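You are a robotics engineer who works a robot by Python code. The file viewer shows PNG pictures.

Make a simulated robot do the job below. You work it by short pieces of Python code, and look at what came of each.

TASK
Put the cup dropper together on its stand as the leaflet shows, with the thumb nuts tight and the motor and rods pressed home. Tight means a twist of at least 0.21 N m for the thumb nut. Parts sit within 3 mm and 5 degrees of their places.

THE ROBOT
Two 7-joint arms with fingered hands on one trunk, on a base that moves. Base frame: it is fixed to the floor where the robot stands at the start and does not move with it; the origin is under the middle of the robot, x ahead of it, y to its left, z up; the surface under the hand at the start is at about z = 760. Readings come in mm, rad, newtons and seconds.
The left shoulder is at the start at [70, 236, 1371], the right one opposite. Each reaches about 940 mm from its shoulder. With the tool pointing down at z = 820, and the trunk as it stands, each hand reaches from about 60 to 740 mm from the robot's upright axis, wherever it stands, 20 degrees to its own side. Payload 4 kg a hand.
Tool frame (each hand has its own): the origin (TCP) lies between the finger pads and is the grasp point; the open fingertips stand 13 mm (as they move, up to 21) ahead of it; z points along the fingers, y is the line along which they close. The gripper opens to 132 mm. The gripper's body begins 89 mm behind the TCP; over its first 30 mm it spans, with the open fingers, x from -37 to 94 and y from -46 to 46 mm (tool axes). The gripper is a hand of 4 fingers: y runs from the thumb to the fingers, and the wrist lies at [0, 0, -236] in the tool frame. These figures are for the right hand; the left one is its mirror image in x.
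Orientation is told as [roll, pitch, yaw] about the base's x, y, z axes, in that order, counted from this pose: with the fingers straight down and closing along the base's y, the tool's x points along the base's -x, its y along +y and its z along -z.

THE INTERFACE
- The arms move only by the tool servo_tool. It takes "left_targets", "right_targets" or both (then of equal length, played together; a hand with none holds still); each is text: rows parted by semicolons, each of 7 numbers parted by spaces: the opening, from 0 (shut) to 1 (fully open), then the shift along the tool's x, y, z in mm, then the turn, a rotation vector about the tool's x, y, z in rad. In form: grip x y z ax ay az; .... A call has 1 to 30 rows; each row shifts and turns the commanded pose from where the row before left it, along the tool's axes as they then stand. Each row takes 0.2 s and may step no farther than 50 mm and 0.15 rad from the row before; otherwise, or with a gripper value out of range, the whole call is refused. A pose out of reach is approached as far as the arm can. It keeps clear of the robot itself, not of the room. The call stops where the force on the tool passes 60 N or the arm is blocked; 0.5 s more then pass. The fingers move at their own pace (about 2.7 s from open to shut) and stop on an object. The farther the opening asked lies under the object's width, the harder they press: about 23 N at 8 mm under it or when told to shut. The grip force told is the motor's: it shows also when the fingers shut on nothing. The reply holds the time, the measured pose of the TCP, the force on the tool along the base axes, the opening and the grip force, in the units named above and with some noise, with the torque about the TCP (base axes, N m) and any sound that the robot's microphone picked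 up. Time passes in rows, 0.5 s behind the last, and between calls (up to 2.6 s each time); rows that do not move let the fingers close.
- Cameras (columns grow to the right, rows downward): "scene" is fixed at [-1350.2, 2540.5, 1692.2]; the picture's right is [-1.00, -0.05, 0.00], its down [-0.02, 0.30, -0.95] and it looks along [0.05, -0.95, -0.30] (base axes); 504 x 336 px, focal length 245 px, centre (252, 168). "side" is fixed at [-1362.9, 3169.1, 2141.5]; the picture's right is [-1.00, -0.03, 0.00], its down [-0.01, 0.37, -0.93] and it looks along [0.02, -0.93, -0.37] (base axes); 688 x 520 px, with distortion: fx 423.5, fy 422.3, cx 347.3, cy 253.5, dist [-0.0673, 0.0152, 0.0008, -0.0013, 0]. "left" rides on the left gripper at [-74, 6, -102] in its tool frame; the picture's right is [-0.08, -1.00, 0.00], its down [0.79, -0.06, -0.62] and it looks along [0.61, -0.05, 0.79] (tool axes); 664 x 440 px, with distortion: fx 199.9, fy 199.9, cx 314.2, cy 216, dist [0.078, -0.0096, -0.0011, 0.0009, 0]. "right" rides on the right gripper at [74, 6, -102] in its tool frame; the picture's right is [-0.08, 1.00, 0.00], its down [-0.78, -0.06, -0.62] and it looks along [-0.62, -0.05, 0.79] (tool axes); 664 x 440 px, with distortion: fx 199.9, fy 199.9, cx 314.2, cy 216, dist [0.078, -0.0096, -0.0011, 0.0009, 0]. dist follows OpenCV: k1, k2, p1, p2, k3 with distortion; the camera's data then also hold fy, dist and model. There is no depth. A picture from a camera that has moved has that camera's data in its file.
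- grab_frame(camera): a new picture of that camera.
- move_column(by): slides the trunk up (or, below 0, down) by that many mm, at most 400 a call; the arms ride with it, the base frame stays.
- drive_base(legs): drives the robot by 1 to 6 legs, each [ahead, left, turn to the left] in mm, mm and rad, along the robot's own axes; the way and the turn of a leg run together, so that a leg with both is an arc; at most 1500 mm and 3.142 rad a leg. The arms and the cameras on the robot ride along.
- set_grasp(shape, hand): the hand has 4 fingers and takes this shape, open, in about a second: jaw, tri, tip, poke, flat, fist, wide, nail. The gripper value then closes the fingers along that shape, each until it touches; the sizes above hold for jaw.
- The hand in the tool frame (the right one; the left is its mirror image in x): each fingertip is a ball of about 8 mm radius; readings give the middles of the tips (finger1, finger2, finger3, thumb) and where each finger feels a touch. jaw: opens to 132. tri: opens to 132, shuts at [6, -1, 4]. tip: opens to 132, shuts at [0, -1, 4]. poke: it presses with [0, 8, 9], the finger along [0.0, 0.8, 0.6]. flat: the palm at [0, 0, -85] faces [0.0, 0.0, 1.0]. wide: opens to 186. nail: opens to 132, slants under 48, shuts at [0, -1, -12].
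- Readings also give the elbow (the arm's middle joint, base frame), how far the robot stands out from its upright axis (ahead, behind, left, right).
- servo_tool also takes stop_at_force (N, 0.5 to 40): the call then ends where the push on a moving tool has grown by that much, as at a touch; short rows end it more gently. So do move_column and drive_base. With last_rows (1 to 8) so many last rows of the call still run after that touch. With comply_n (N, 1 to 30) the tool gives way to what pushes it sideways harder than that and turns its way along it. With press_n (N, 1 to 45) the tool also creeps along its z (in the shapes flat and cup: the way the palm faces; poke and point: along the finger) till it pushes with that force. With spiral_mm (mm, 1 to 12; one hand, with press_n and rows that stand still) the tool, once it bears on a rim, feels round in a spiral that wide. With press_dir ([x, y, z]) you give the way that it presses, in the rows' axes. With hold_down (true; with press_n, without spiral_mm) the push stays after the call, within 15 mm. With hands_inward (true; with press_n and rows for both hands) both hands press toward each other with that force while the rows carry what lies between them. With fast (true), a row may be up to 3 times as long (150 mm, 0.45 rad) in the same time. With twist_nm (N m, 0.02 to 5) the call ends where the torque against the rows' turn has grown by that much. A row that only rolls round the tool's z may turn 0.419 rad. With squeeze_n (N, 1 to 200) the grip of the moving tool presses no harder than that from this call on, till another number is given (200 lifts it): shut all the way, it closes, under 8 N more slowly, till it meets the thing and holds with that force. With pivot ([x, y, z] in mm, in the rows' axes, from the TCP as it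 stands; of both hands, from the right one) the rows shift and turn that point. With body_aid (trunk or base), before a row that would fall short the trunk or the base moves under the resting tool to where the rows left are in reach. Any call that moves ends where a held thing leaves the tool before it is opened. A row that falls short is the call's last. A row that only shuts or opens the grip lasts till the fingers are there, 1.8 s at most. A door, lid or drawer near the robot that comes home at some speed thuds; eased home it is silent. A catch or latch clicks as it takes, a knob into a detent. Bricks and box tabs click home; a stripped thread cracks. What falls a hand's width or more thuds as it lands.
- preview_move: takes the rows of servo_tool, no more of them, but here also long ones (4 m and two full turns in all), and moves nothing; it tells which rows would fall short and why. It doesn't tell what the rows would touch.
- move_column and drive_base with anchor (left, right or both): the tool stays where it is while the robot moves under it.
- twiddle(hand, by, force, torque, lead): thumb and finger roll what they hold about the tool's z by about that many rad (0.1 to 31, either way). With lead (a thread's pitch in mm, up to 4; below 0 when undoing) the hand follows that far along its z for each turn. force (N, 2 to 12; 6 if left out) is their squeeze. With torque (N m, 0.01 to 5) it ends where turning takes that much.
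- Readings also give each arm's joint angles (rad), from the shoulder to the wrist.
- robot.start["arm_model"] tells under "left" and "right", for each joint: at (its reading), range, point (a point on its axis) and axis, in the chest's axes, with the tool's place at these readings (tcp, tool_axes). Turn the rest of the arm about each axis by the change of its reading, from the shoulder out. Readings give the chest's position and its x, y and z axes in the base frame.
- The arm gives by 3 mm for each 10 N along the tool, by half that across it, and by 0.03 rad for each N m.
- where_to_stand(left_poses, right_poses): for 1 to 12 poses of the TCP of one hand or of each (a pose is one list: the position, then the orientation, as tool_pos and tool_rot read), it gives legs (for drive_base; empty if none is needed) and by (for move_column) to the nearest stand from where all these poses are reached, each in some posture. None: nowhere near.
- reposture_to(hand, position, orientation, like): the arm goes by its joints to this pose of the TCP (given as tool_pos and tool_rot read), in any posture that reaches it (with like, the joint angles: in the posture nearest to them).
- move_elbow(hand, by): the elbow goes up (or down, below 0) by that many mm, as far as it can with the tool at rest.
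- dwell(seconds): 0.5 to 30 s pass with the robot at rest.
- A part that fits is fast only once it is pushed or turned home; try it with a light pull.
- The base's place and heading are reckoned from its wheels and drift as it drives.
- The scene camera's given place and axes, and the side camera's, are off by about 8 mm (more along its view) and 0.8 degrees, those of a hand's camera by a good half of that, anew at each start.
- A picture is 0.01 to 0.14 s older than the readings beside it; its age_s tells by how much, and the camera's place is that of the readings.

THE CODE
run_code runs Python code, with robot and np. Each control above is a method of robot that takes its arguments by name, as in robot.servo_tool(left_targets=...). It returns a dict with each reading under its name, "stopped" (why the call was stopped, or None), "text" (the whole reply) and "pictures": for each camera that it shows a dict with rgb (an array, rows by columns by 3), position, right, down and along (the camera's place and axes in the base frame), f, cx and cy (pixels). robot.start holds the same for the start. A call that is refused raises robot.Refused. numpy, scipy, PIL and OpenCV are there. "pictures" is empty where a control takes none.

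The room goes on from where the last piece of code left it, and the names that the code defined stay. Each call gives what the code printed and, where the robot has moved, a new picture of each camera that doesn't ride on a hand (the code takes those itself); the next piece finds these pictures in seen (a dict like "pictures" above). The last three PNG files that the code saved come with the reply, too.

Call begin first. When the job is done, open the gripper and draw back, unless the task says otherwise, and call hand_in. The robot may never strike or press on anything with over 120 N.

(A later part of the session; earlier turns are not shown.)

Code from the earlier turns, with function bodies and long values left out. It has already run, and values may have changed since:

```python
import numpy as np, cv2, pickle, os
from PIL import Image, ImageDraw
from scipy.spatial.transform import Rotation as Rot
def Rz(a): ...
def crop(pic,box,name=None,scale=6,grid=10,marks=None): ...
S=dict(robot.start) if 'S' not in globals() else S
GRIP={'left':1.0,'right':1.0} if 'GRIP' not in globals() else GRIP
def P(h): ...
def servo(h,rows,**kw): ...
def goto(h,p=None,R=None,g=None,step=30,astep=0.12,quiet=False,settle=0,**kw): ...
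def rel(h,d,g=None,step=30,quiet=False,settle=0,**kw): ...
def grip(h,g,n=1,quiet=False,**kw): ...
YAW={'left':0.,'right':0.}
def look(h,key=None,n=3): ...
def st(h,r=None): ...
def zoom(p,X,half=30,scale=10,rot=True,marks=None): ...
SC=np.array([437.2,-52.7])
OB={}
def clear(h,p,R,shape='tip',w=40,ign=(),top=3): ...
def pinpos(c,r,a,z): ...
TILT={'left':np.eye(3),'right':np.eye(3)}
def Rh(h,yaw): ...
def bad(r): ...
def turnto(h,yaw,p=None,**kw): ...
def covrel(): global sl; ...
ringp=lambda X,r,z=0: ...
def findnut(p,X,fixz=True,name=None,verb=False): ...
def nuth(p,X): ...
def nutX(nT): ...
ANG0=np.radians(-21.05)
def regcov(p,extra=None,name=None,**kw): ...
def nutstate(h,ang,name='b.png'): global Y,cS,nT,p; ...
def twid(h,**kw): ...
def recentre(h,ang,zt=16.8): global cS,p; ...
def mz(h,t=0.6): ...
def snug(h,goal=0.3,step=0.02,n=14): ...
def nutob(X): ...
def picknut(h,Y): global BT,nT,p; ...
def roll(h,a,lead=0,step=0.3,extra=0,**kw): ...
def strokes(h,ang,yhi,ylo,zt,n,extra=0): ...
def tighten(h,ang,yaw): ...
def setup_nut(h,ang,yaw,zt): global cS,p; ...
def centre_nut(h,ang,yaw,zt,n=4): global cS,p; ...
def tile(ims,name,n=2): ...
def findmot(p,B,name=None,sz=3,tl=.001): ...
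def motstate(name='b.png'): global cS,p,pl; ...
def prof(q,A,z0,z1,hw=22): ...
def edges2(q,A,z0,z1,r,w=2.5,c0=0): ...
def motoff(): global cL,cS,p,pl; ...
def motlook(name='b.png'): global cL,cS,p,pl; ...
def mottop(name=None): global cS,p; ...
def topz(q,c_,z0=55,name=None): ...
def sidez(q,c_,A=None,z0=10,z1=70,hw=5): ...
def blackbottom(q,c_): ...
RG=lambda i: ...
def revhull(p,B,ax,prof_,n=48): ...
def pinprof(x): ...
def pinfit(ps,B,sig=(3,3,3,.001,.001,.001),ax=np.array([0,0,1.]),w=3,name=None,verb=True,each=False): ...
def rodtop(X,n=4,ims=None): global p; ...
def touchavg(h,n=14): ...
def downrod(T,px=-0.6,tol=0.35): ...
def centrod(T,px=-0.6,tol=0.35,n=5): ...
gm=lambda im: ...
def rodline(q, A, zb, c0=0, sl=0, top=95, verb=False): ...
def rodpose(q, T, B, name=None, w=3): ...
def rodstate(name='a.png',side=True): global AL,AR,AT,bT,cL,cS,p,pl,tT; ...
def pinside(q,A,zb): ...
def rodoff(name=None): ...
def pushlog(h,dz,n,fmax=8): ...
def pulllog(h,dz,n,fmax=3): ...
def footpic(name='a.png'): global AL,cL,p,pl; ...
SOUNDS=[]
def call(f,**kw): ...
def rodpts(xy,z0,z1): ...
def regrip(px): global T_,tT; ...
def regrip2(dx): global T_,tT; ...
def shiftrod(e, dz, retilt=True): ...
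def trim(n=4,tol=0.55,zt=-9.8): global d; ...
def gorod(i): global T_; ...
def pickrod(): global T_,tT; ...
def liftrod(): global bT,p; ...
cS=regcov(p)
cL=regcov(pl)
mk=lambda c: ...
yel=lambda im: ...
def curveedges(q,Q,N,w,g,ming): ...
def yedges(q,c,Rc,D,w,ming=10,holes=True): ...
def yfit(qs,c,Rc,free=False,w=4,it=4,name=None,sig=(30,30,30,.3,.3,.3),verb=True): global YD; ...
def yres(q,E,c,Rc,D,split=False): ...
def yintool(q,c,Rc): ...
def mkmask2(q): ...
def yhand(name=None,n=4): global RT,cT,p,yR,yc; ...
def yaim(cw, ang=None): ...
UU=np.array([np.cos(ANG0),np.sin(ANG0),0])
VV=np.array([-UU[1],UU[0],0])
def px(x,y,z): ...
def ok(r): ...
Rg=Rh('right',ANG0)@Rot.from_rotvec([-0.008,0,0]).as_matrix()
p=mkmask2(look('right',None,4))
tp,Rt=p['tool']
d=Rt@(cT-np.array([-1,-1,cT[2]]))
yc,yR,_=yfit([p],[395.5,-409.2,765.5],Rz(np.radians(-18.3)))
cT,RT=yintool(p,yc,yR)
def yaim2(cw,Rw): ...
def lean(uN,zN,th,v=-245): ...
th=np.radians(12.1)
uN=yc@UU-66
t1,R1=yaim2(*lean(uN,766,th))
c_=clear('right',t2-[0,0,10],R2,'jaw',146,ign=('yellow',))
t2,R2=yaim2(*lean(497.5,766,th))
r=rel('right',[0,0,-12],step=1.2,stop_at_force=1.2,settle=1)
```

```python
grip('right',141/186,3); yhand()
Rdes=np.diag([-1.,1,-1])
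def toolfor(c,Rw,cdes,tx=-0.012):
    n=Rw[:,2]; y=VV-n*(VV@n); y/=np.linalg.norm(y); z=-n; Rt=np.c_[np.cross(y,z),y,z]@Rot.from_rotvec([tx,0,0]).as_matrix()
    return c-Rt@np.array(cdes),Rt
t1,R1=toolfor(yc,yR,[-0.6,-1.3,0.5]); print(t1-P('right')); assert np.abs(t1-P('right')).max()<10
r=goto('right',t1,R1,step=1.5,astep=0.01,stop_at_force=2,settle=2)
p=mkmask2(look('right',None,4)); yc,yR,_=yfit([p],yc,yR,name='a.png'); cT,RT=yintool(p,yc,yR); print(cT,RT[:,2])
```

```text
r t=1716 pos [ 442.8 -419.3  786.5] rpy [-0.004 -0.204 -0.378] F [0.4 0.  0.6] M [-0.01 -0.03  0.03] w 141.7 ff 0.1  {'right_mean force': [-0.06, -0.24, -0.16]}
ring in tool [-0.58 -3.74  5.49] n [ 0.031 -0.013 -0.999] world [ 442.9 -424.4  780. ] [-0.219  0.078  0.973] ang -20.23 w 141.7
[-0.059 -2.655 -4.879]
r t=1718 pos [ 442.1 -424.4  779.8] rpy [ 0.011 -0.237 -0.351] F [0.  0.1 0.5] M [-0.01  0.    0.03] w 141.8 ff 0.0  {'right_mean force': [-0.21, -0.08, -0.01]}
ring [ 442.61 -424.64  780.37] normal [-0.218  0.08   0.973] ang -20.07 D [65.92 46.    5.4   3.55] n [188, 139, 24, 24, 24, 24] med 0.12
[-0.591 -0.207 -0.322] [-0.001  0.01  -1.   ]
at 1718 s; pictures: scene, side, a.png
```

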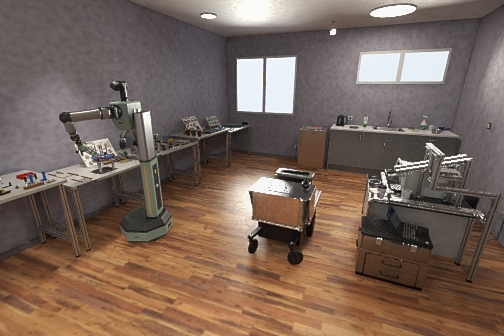

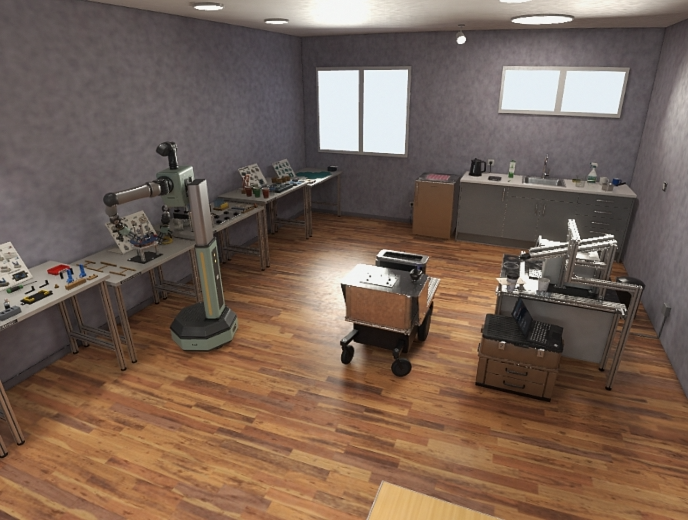

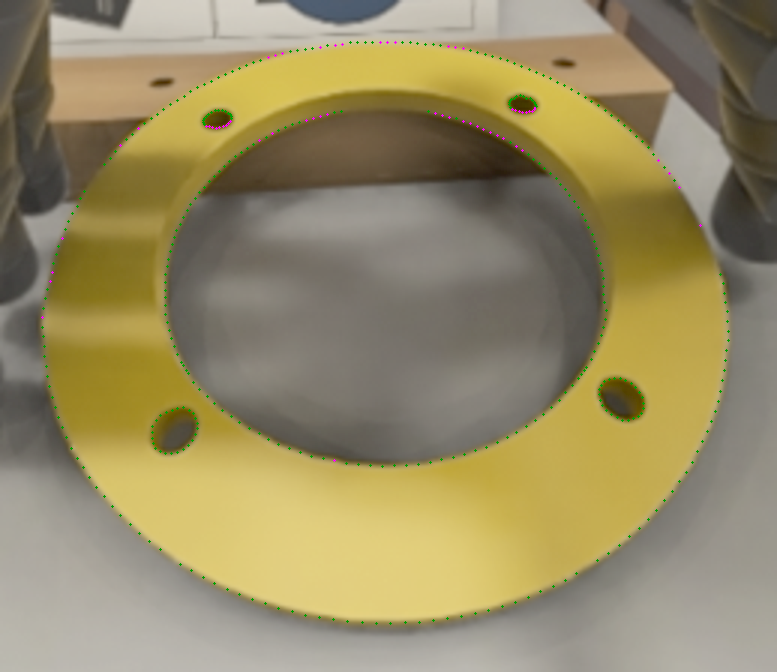

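```python
r=servo('right',[[0,0,0,0,0,0,0]]*4,squeeze_n=10); GRIP['right']=0; st('right'); print(r['right_fingertips']); yhand()
ok(rel('right',[0,0,8],step=2,quiet=True)); yhand()
t1,R1=yaim2(520*UU-235*VV+[0,0,792],Rz(ANG0))
ok(rel('right',-40*UU,step=5,quiet=True)); ok(goto('right',t1,R1,step=5,astep=0.03,quiet=True)); ok(rel('right',[0,0,-12],step=3,quiet=True,settle=1)); yhand()
for k in range(4):
    for dv in (18*VV,-18*VV,[0,0,24],[0,0,-24],-14*UU,14*UU):
        r=ok(rel('right',dv,step=18,settle=1,quiet=True))
    yhand(); print(r.get('right_touch'),r['right_fingertips'])
```

```text
r t=1720 pos [ 442.5 -424.2  781.5] rpy [ 0.009 -0.238 -0.351] F [ 0.  -0.5  1.7] M [-0.08  0.    0.02] w 127.2 ff 10.6  {'right_touch': [[21.2, 60.5, 3.6], [-0.8, 63.9, -0.5], [-21.1, 61.1, 3.8], [-0.3, -67.1, -1.0]], 'right_mean force': [-0.11, 0.03, 0.07]}
[[22.7, 67.2, 5.6], [0.2, 70.8, 6.3], [-22.9, 65.6, 4.7], [-0.2, -75.1, 3.2]]
ring in tool [-0.18 -1.54  0.18] n [-0.002  0.004 -1.   ] world [ 441.7 -425.6  780.3] [-0.219  0.075  0.973] ang -20.00 w 127.2
ring in tool [-0.12 -1.63  0.56] n [-0.001  0.001 -1.   ] world [ 442.8 -425.1  788.9] [-0.222  0.072  0.973] ang -20.04 w 127.2
ring in tool [-0.14 -2.29  0.17] n [ 0.003  0.01  -1.   ] world [ 406.7 -399.7  780.8] [-0.001  0.006  1.   ] ang -19.98 w 126.0
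ring in tool [-0.15 -2.33  0.18] n [ 0.004  0.01  -1.   ] world [ 407.6 -399.   780.8] [-0.003  0.008  1.   ] ang -19.96 w 126.0
[[20.9, 60.5, 4.3], [0.5, 63.3, -0.3], [-21.0, 60.3, 4.8], [0.1, -68.1, -0.9]] [[23.2, 66.5, 5.9], [0.2, 70.8, 6.3], [-22.7, 65.3, 5.1], [-0.7, -75.7, 2.8]]
ring in tool [-0.13 -2.39  0.37] n [-0.017  0.013 -1.   ] world [ 407.5 -398.8  780.4] [0.019 0.003 1.   ] ang -20.01 w 126.3
[[20.7, 60.0, 4.4], [-0.1, 62.6, 0.8], [-21.0, 60.0, 4.2], [-0.1, -68.2, -1.0]] [[23.2, 66.5, 5.9], [-0.7, 71.3, 5.5], [-23.6, 65.2, 5.9], [-0.7, -75.7, 2.8]]
ring in tool [-0.14 -2.42  0.51] n [ 0.003  0.007 -1.   ] world [ 407.8 -398.9  780.6] [-0.003  0.004  1.   ] ang -20.03 w 126.2
[[21.1, 59.9, 3.7], [0.0, 63.2, 0.1], [-20.9, 59.3, 4.3], [0.2, -68.3, -0.8]] [[23.2, 66.5, 5.9], [-0.7, 71.3, 5.5], [-23.6, 65.2, 5.9], [-0.7, -75.7, 2.8]]
ring in tool [-0.15 -2.36  0.51] n [ 0.002  0.006 -1.   ] world [ 408.  -399.2  780.8] [-0.     0.003  1.   ] ang -19.98 w 126.2
[[20.8, 59.4, 4.0], [0.1, 63.4, -0.6], [-22.2, 59.9, 6.5], [-0.3, -68.1, -0.4]] [[23.2, 66.5, 5.9], [-0.7, 71.3, 5.5], [-23.6, 65.2, 5.9], [-0.7, -75.7, 2.8]]
at 1745 s; pictures: scene, side
```

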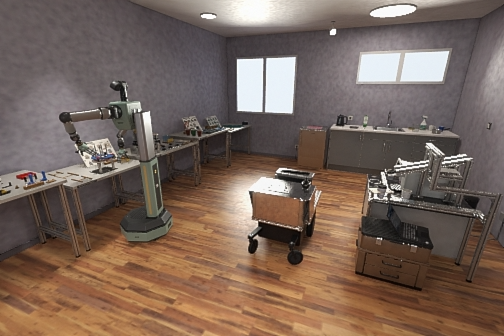

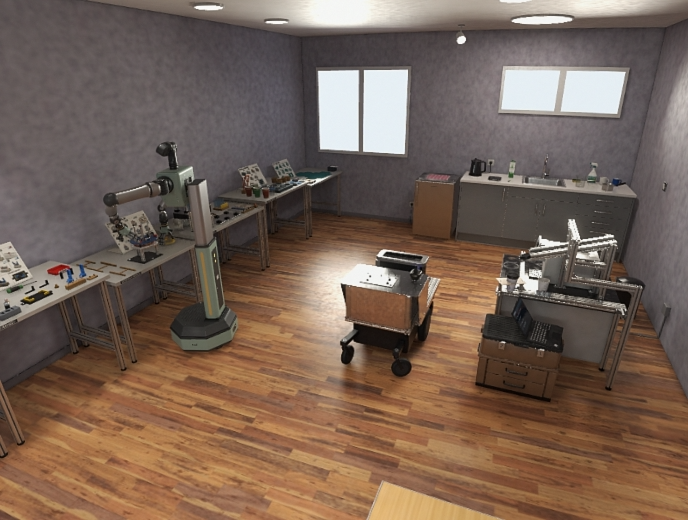

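```python
z0=cT[2]
def chk():
    yhand(n=2)
    if cT[2]-z0>1.0 or np.abs(RT[:2,2]).max()>0.04: raise RuntimeError('creeping')
for z in (830,890,960,1030,1092):
    t1,R1=yaim2([408,-399+(z-780)*0.25,z],Rz(ANG0)); ok(goto('right',t1,R1,step=7,quiet=True)); chk()
for y in (-250,-170):
    t1,R1=yaim2([420,y,1092],Rz(ANG0)); ok(goto('right',t1,R1,step=8,quiet=True)); chk()
t1,R1=yaim2([SC[0],SC[1],1092],Rz(ANG0)); ok(goto('right',t1,R1,step=8,settle=3,stop_at_force=3)); yhand(n=6)
pl=look('left',None,5)
Image.fromarray(gm(crop(p,[100,0,540,330],scale=2.4,grid=0))[::-1,::-1]).save('a.png')
Image.fromarray(gm(zoom(pl,np.array([SC[0],SC[1],1060]),75,7))).save('b.png')
```

```text
ring in tool [-0.14 -2.37  0.57] n [ 0.003  0.006 -1.   ] world [ 406.9 -387.5  829.7] [-0.002  0.004  1.   ] ang -19.98 w 126.2
ring in tool [-0.14 -2.36  0.64] n [ 0.     0.007 -1.   ] world [ 408.9 -371.5  889.5] [ 0.002 -0.008  1.   ] ang -20.41 w 126.2
ring in tool [-0.11 -2.36  0.66] n [ 0.     0.009 -1.   ] world [ 407.3 -354.   958. ] [0.003 0.005 1.   ] ang -20.52 w 126.2
ring in tool [-0.1  -2.33  0.63] n [-0.002  0.006 -1.   ] world [ 408.9 -335.4 1031.5] [0.001 0.001 1.   ] ang -19.86 w 126.2
ring in tool [-0.09 -2.35  0.8 ] n [-0.003  0.003 -1.   ] world [ 406.6 -322.7 1092. ] [-0.002 -0.006  1.   ] ang -20.42 w 127.2
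ring in tool [-0.07 -2.4   1.33] n [-0.022  0.003 -1.   ] world [ 420.4 -248.  1091.2] [ 0.018 -0.008  1.   ] ang -20.20 w 128.1
ring in tool [-0.12 -2.5   1.29] n [-0.006 -0.005 -1.   ] world [ 419.9 -171.4 1092.3] [-0.017 -0.003  1.   ] ang -20.21 w 127.4
r t=1768 pos [ 438.4  -49.4 1092.6] rpy [-0.011 -0.007 -0.352] F [-0.2 -0.5 -0.8] M [ 0.   -0.02 -0.01] w 127.4 ff 10.1  {'right_touch': [[21.5, 60.4, 4.4], [0.1, 62.3, 0.3], [-21.6, 60.6, 5.2], [0.1, -68.0, 0.5]], 'right_mean force': [-0.12, -0.04, -0.67]}
ring in tool [-0.14 -2.5   1.3 ] n [-0.007 -0.007 -1.   ] world [ 437.5  -52.7 1093.5] [0.004 0.002 1.   ] ang -20.06 w 127.4
at 1768 s; pictures: scene, side, a.png, b.png
```

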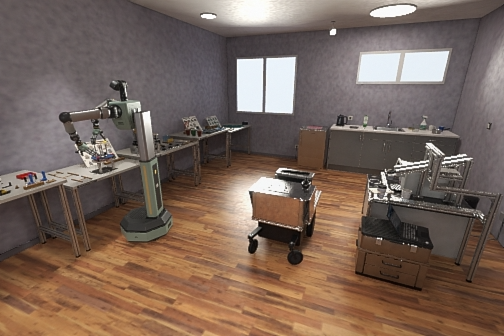

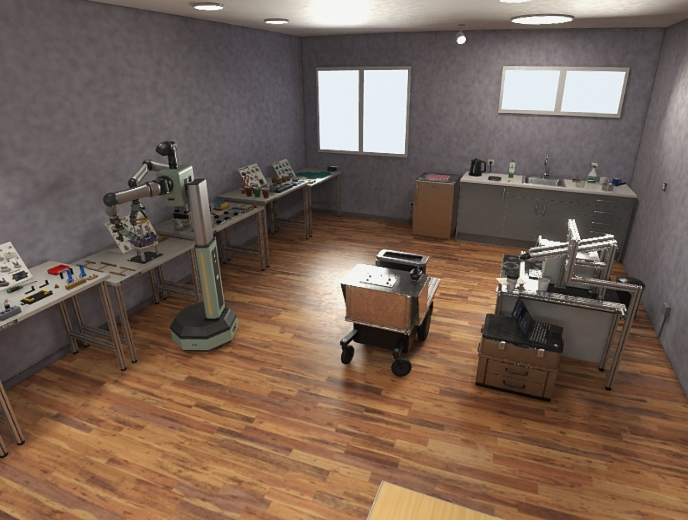

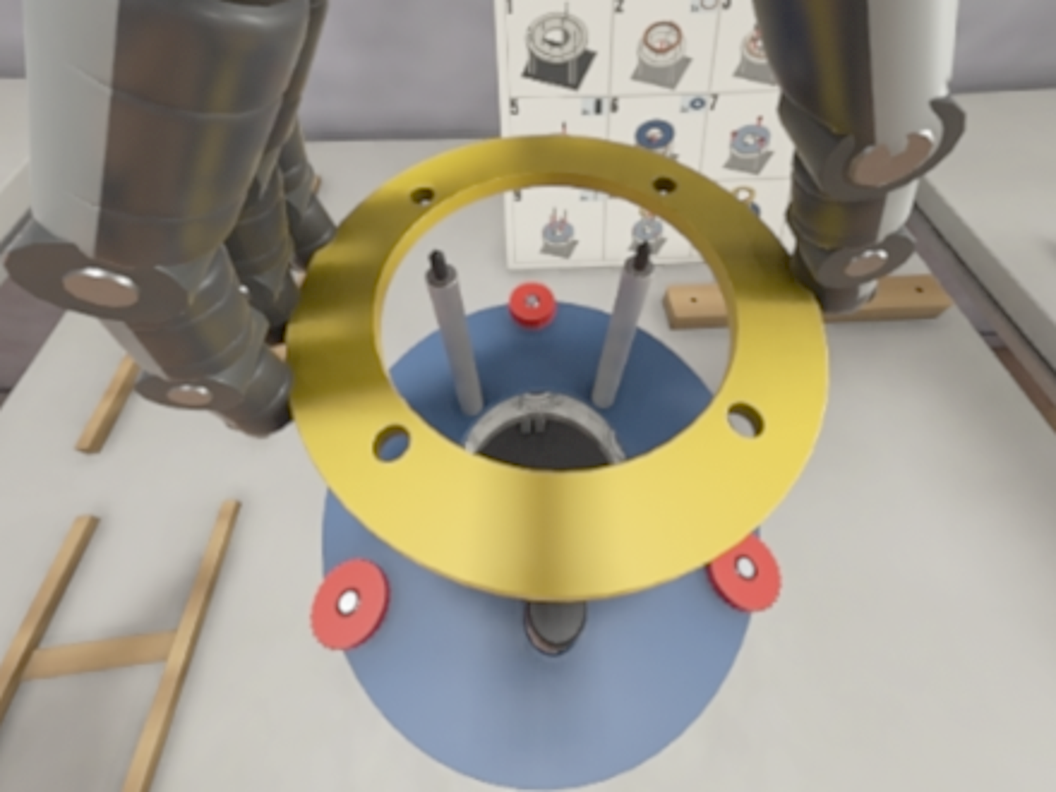

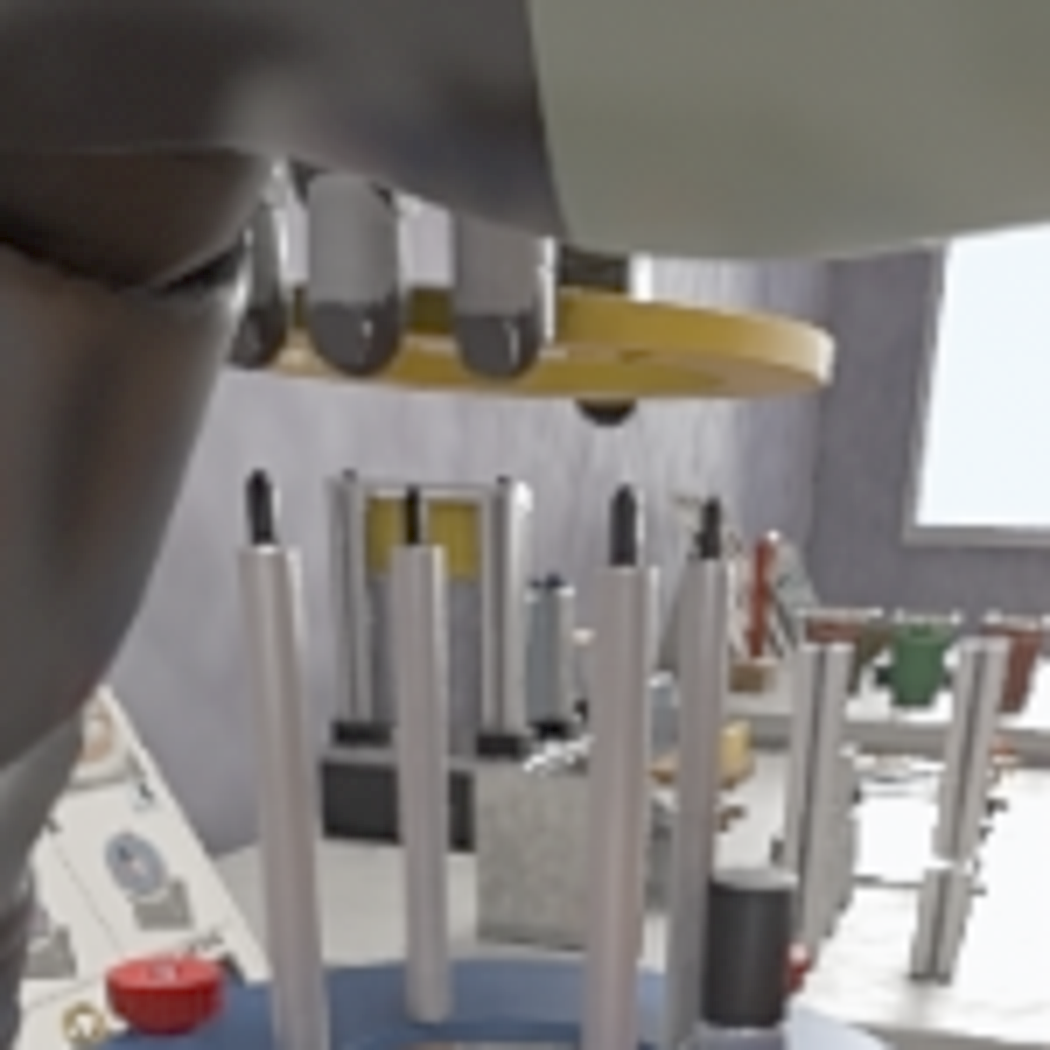

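```python
RL2=120.3
def ystate(name='a.png',pins=True):
    global p,pl,cS,cL,eR
    yhand(n=6)
    ex=np.array([[*(cT+[56*np.cos(a),56*np.sin(a),3]),11] for a in np.linspace(0,2*np.pi,60)])
    S_=S['right_shape']; S['right_shape']='jaw'; cS=regcov(p,ex,verb=False); S['right_shape']=S_
    ang=np.arctan2(yR[1,0],yR[0,0]); eR=np.array([cS[0]-yc[0],cS[1]-yc[1]]); gap=yc[2]-6-(cS[2]+38+RL2+14.5)
    print('by cover: stand',cS.round(2),'move u,v',(eR@UU[:2]).round(2),(eR@VV[:2]).round(2),'dang %.2f'%np.degrees(ANG0-ang),'gap over tips %.1f'%gap)
    ims=[0]
    if pins:
        for a in (45,315):
            A=pinpos(cS,53.1,a,38+RL2); x=pinfit([p],A,(3,3,.01,.001,.001,.001),verb=False,name=ims,w=2.5)[:3]; Hh=yc+yR@np.array([53.1*np.cos(np.radians(a)),53.1*np.sin(np.radians(a)),0])
            print(' pin',a,'vs model u,v',((x-A)@UU).round(2),((x-A)@VV).round(2),'| move u,v',((x-Hh)@UU).round(2),((x-Hh)@VV).round(2))
    pl=look('left',None,6); cL=regcov(pl,verb=False)
    mk=np.array([pinpos(cL,53.1,a,38+RL2+z) for a in (45,135,225,315) for z in (0,7,14.5)]+[cL+(yc-cS)+yR@np.array([66*np.cos(a),66*np.sin(a),z]) for a in np.linspace(0,2*np.pi,90) for z in (0,-6)])
    if name:
        Image.fromarray(gm(zoom(pl,cL+[0,0,38+RL2+14],50,10,marks=mk))[250:750]).save('b.png')
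        if pins: tile(ims[1:],name)
ystate()
```

```text
ring in tool [-0.15 -2.48  1.31] n [-0.007 -0.005 -1.   ] world [ 437.5  -52.7 1093.5] [0.004 0.003 1.   ] ang -20.01 w 127.4
by cover: stand [437.98 -52.13 893.8 ] move u,v 0.28 0.67 dang -0.19 gap over tips 20.9
 pin 45 vs model u,v 0.77 -0.02 | move u,v 1.18 0.53
 pin 315 vs model u,v 0.95 -0.34 | move u,v 1.11 0.2
at 1768 s; pictures: b.png, a.png
```

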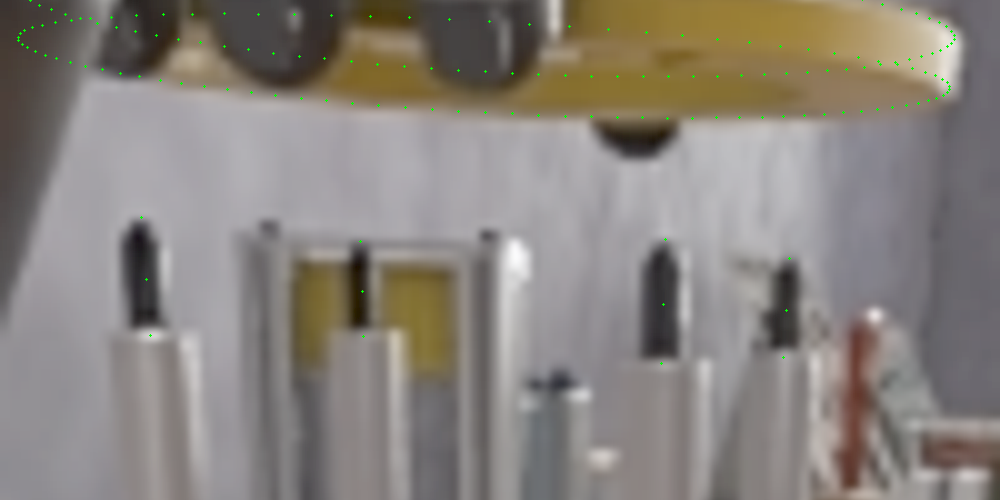

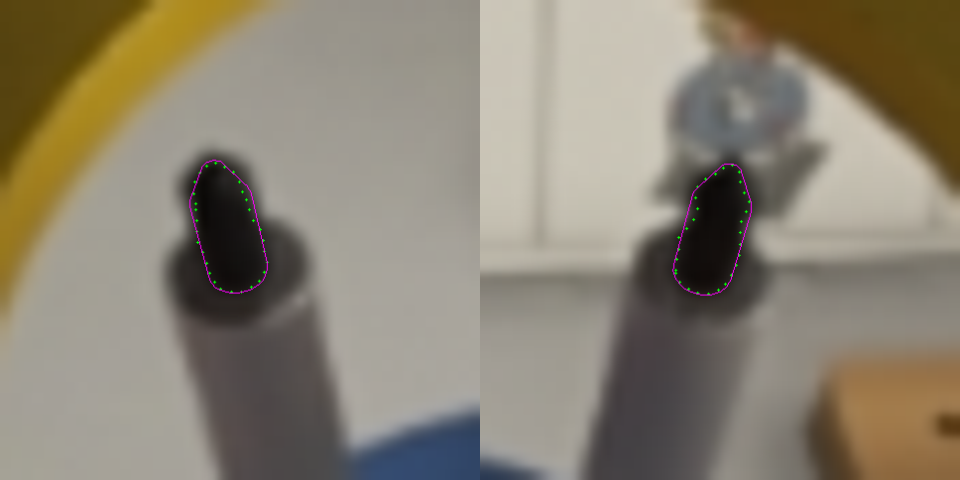

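```python
YB=0.85*UU[:2]-0.15*VV[:2]
def ymove(dz,gain=1.0,rot=True,**kw):
    e=(eR+YB)*gain
    if rot:
        t1,R1=yaim2(yc+[e[0],e[1],dz],Rz(ANG0)); return goto('right',t1,R1,step=2.5,astep=0.01,settle=2,quiet=True,**kw)
    return rel('right',[e[0],e[1],dz],step=2.5,settle=2,quiet=True,**kw)
ok(ymove(-16,stop_at_force=2)); ystate()
```

```text
ring in tool [-0.14 -2.48  1.32] n [-0.007 -0.006 -1.   ] world [ 439.7  -52.4 1075.5] [-0.004 -0.005  1.   ] ang -20.23 w 127.4
by cover: stand [438.84 -52.12 892.23] move u,v -0.94 -0.03 dang 0.02 gap over tips 4.5
 pin 45 vs model u,v -2.24 -0.91 | move u,v -3.2 -0.92
 pin 315 vs model u,v 0.74 -0.43 | move u,v -0.19 -0.45
at 1770 s; pictures: scene, side, b.png, a.png
```

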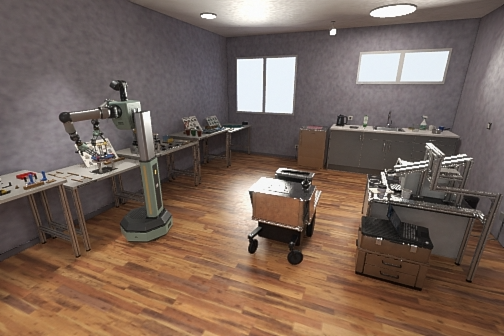

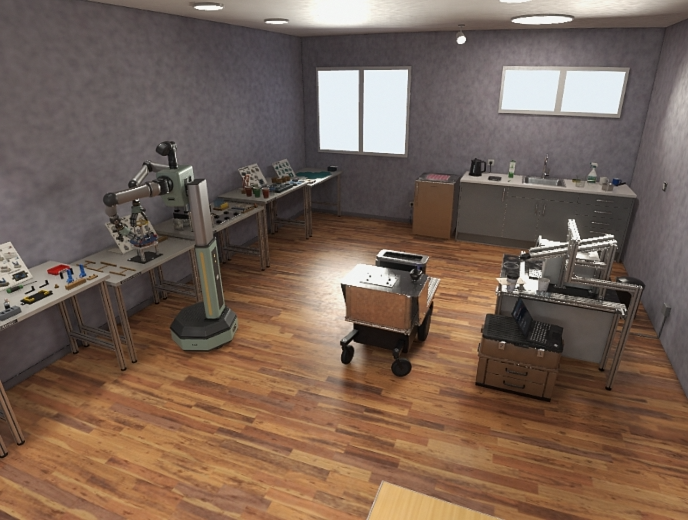

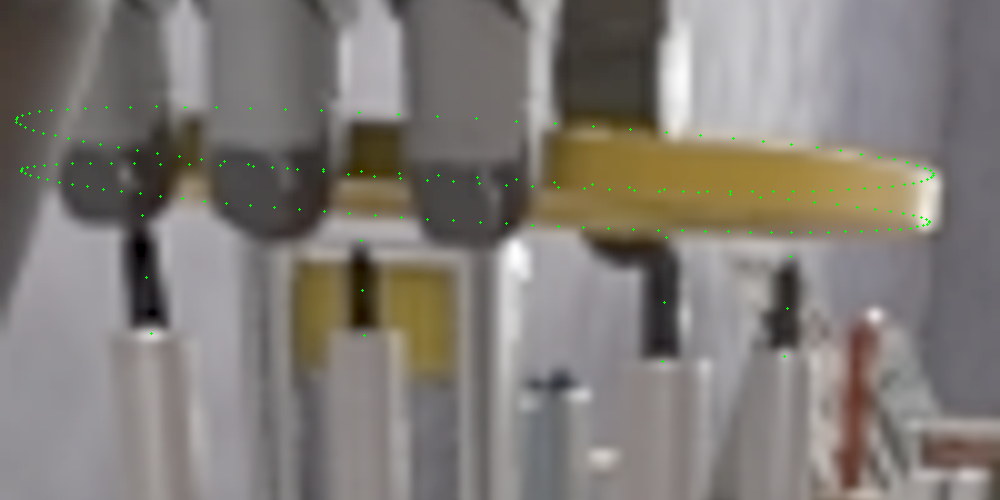

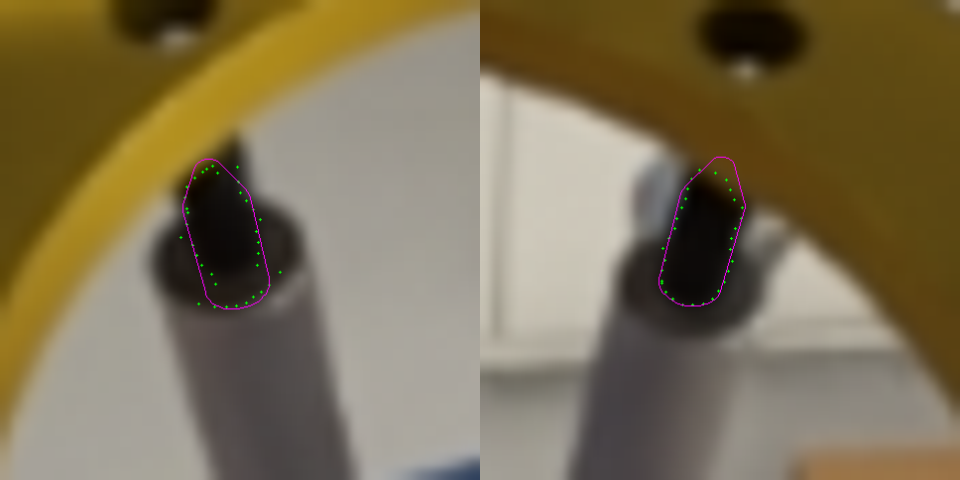

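```python
r=ok(rel('right',[0,0,-3],step=1,settle=2,stop_at_force=1.5))
r=servo('right',[[0,0,0,0,0,0,0]]*3,squeeze_n=5); st('right')
ystate(pins=False); print('move',((eR+YB)@UU[:2]).round(2),((eR+YB)@VV[:2]).round(2))
Image.fromarray(gm(crop(p,[180,40,460,270],scale=3.6,grid=0))[::-1,::-1]).save('a.png')
```

```text
r t=1771 pos [ 441.3  -49.9 1075. ] rpy [ 0.    -0.009 -0.35 ] F [-0.2 -0.2 -1.2] M [-0.01  0.02  0.03] w 127.4 ff 10.2  {'right_touch': [[21.0, 59.8, 4.3], [0.1, 62.5, 0.4], [-22.4, 60.3, 5.9], [0.3, -67.7, 0.0]], 'right_mean force': [0.2, 0.07, -0.79]}
r t=1772 pos [ 441.3  -49.9 1075.1] rpy [ 0.    -0.009 -0.35 ] F [-0.1  0.2 -1.2] M [ 0.02 -0.02 -0.02] w 126.4 ff 5.4  {'right_touch': [[21.2, 60.1, 3.7], [0.0, 64.2, -0.1], [-21.0, 59.8, 4.3], [-0.1, -67.2, -0.2]], 'right_mean force': [0.37, 0.15, -0.35]}
ring in tool [-0.12 -2.11  0.91] n [ 0.001 -0.002 -1.   ] world [ 440.5  -51.7 1072.7] [-0.01   0.002  1.   ] ang -20.07 w 126.4
by cover: stand [439.08 -51.78 891.6 ] move u,v -1.29 -0.58 dang -0.13 gap over tips 2.3
move -0.44 -0.73
at 1772 s; pictures: scene, side, b.png, a.png
```

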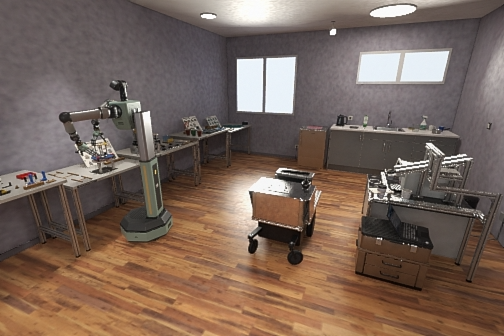

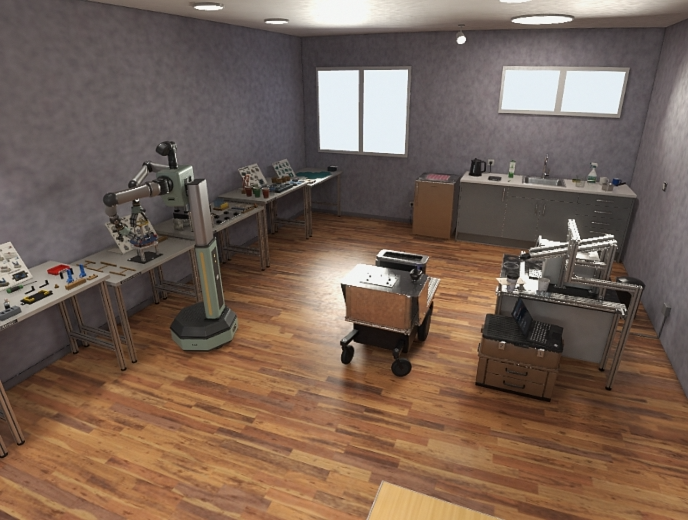

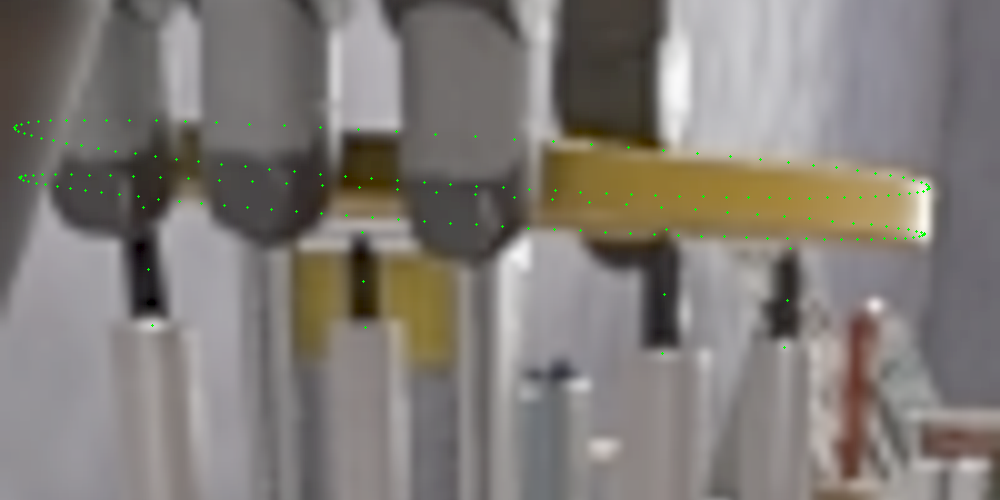

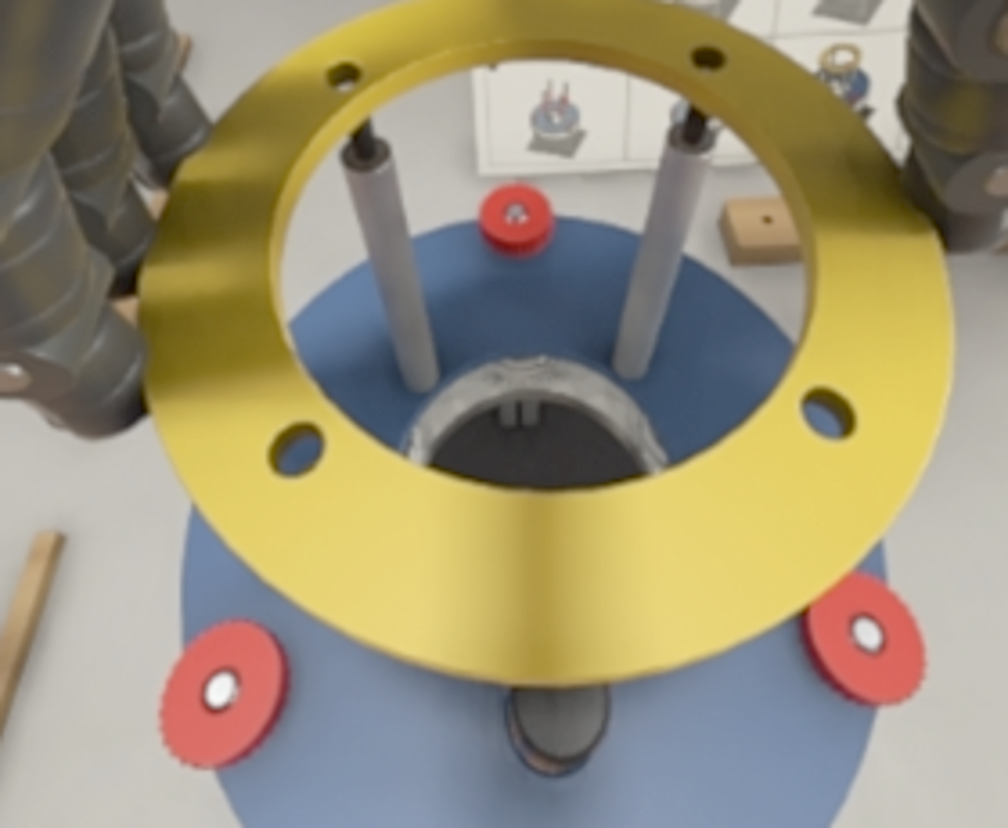

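```python
e=(eR+YB)*0.9
r=rel('right',[e[0],e[1],-4.5],step=1,settle=3,stop_at_force=1.5)
ystate(pins=False); print('move',((eR+YB)@UU[:2]).round(2),((eR+YB)@VV[:2]).round(2))
Image.fromarray(gm(crop(p,[180,40,460,270],scale=3.6,grid=0))[::-1,::-1]).save('a.png')
```

```text
r t=1774 pos [ 439.6  -50.7 1069.3] rpy [ 0.    -0.009 -0.35 ] F [ 0.2 -0.3 -0.2] M [-0.01  0.01  0.01] w 126.5 ff 4.8  {'right_touch': [[20.7, 60.2, 4.3], [0.7, 63.6, 0.1], [-20.9, 60.0, 3.5], [0.2, -67.1, -0.3]], 'right_mean force': [0.04, 0.36, -0.39]}
ring in tool [-0.14 -2.12  0.93] n [-0.003  0.    -1.   ] world [ 439.9  -54.  1069.1] [-0.007  0.002  1.   ] ang -20.15 w 126.5
by cover: stand [439.83 -53.86 892.66] move u,v -0.13 0.1 dang -0.06 gap over tips -2.4
move 0.72 -0.05
at 1774 s; pictures: scene, side, b.png, a.png
```

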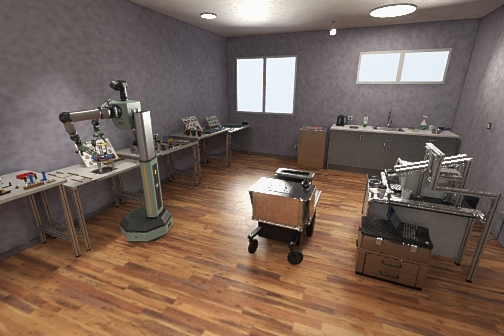

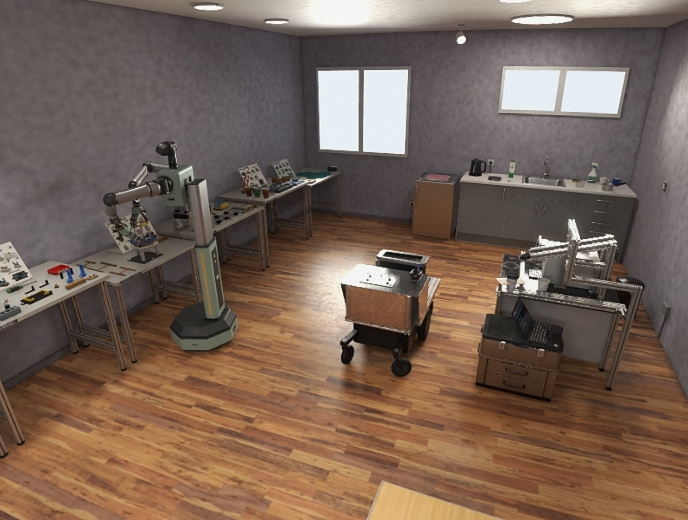

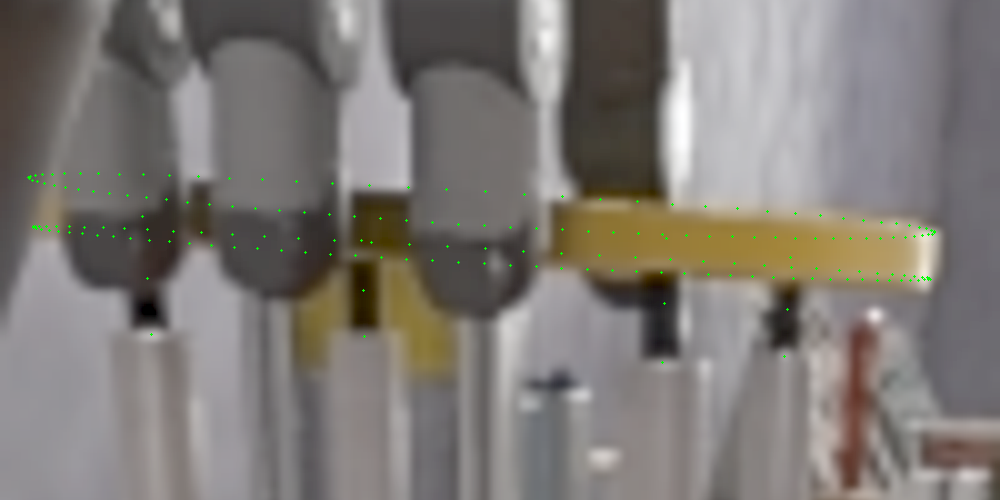

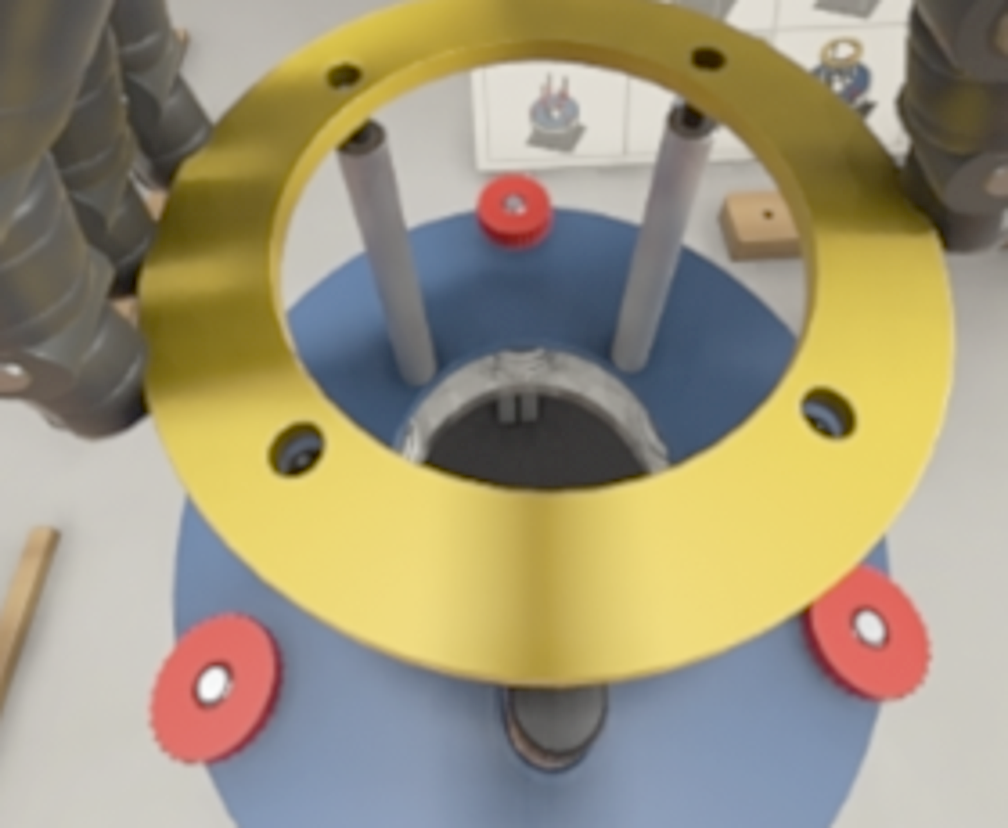

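```python
r=grip('right',152/186,3); r=call('dwell',seconds=1.0); print(SOUNDS)
p=mkmask2(look('right',None,5)); yc,yR,_=yfit([p],yc-[0,0,10],yR,w=5); cT,RT=yintool(p,yc,yR)
ystate(pins=False)
Image.fromarray(gm(crop(p,[180,40,460,270],scale=3.6,grid=0))[::-1,::-1]).save('a.png')
```

```text
r t=1776 pos [ 439.6  -50.7 1069.5] rpy [ 0.    -0.009 -0.35 ] F [-0.2  0.2 -0.2] M [0.   0.01 0.  ] w 151.8 ff 0.0  {'right_mean force': [-0.1, 0.13, -0.05]}
[(1450.6, 'snap'), (1511.1, 'snap'), (1581.7, 'snap')]
ring [ 439.21  -54.78 1058.09] normal [ 0.001 -0.005  1.   ] ang -20.30 D [65.92 46.    5.4   3.55] n [194, 141, 21, 24, 24, 18] med 0.10
ring in tool [ 0.4  -2.98 12.09] n [-0.014 -0.003 -1.   ] world [ 439.2  -54.8 1058.1] [ 0.002 -0.004  1.   ] ang -20.28 w 151.8
by cover: stand [438.8  -53.57 888.43] move u,v -0.82 0.98 dang 0.07 gap over tips -9.1
at 1777 s; pictures: scene, side, b.png, a.png
```

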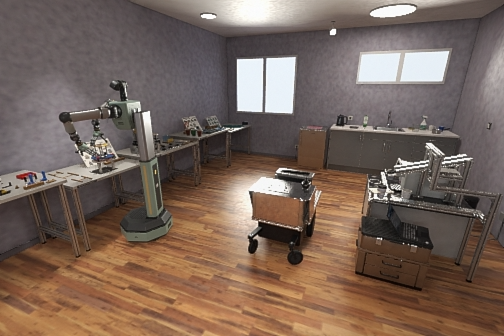

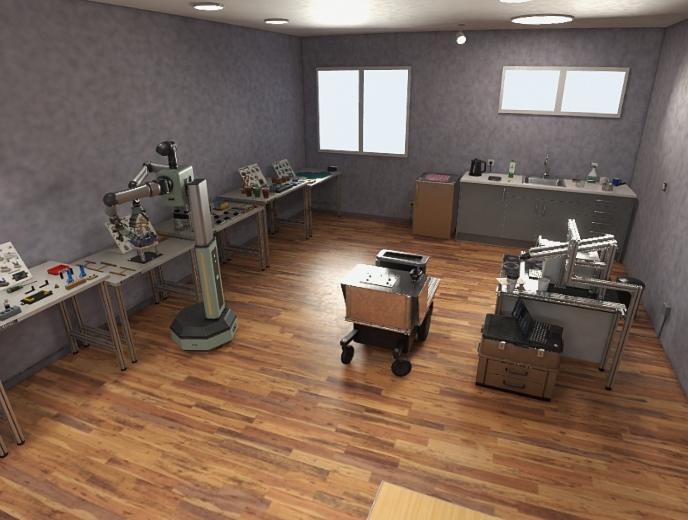

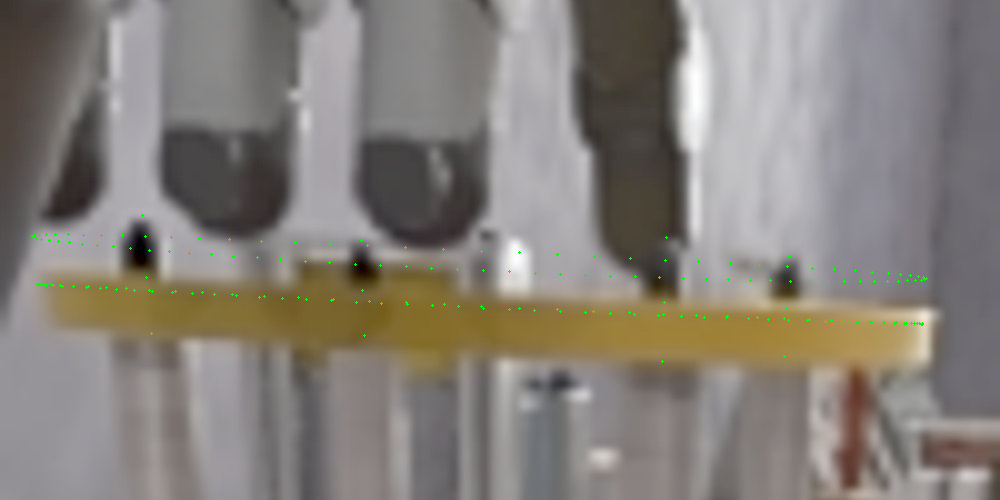

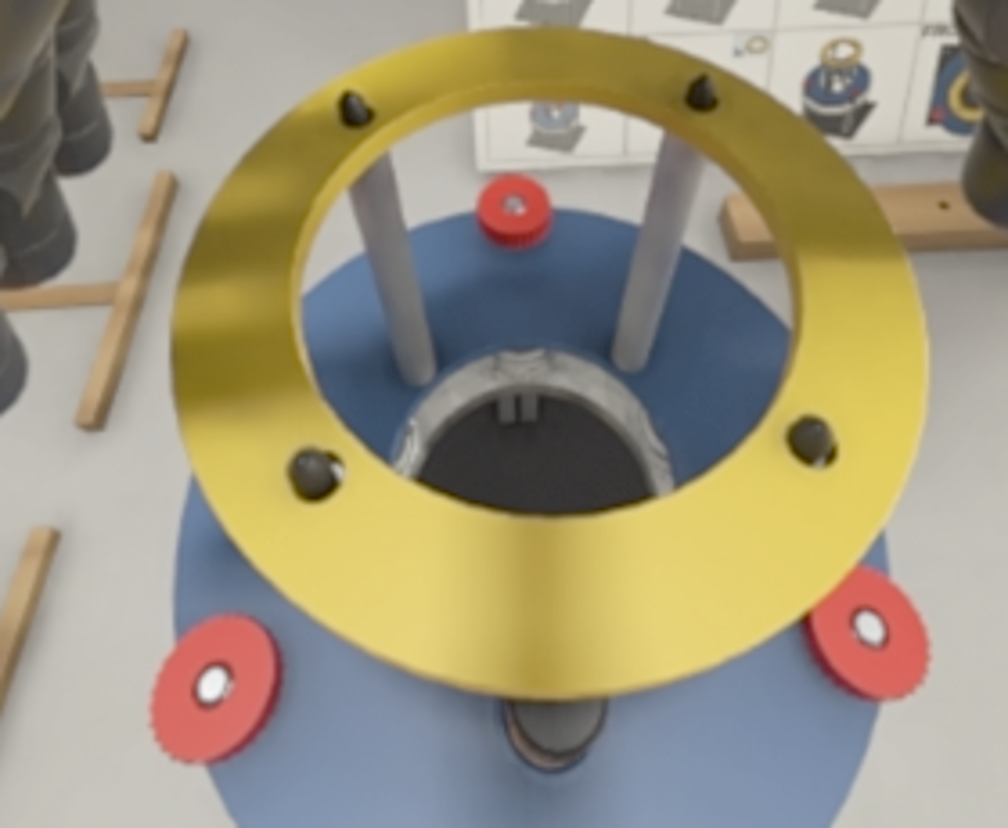

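```python
ok(rel('right',[0,0,45],step=5,stop_at_force=2,settle=1))
OB['yellow']=np.array([[SC[0]+r_*np.cos(a),SC[1]+r_*np.sin(a),1056] for r_ in (48,56,64) for a in np.linspace(0,2*np.pi,90)])
ok(goto('right',[420,-270,1115],Rh('right',ANG0),step=12,quiet=True)); YAW['right']=ANG0
TILT['right']=np.eye(3)
c_=clear('right',[385,-290,1010],Rh('right',1.3),'jaw',152); print(c_); assert c_[0][0]>40
turnto('right',1.3,[385,-290,1080]); ok(goto('right',[385,-290,1010],Rh('right',1.3),step=15,settle=3))
p=look('right','finalR',6); pl=look('left','finalL',6)
Image.fromarray(gm(zoom(p,np.array([SC[0],SC[1],960]),85,6))[::-1,::-1]).save('a.png')
Image.fromarray(gm(zoom(pl,np.array([SC[0],SC[1],975]),85,6))).save('b.png')
Image.fromarray(cv2.resize(gm(p['rgb'].astype(np.uint8)),None,fx=1.6,fy=1.6,interpolation=cv2.INTER_CUBIC)[::-1,::-1]).save('c.png'); print(SOUNDS)
```

```text
r t=1780 pos [ 439.6  -50.9 1113.7] rpy [ 0.001 -0.009 -0.35 ] F [-1.   0.3  0. ] M [ 0.02  0.03 -0.01] w 151.8 ff 0.0  
[(129.5, 'n1'), (135.2, 'cover'), (139.5, 'stud2')]
r t=1786 pos [ 384.1 -290.  1078.5] rpy [ 0.001 -0.003  1.302] F [0.5 1.  0.6] M [-0.01  0.01 -0.02] w 151.8 ff 0.1  
r t=1788 pos [ 385.6 -292.2 1010.9] rpy [-0.001  0.006  1.3  ] F [ 0.1 -0.1 -0.5] M [ 0.    0.02 -0.01] w 151.9 ff 0.1  {'right_mean force': [0.13, -0.23, -0.13]}
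[(1450.6, 'snap'), (1511.1, 'snap'), (1581.7, 'snap')]
at 1788 s; pictures: scene, side, a.png, b.png, c.png
```

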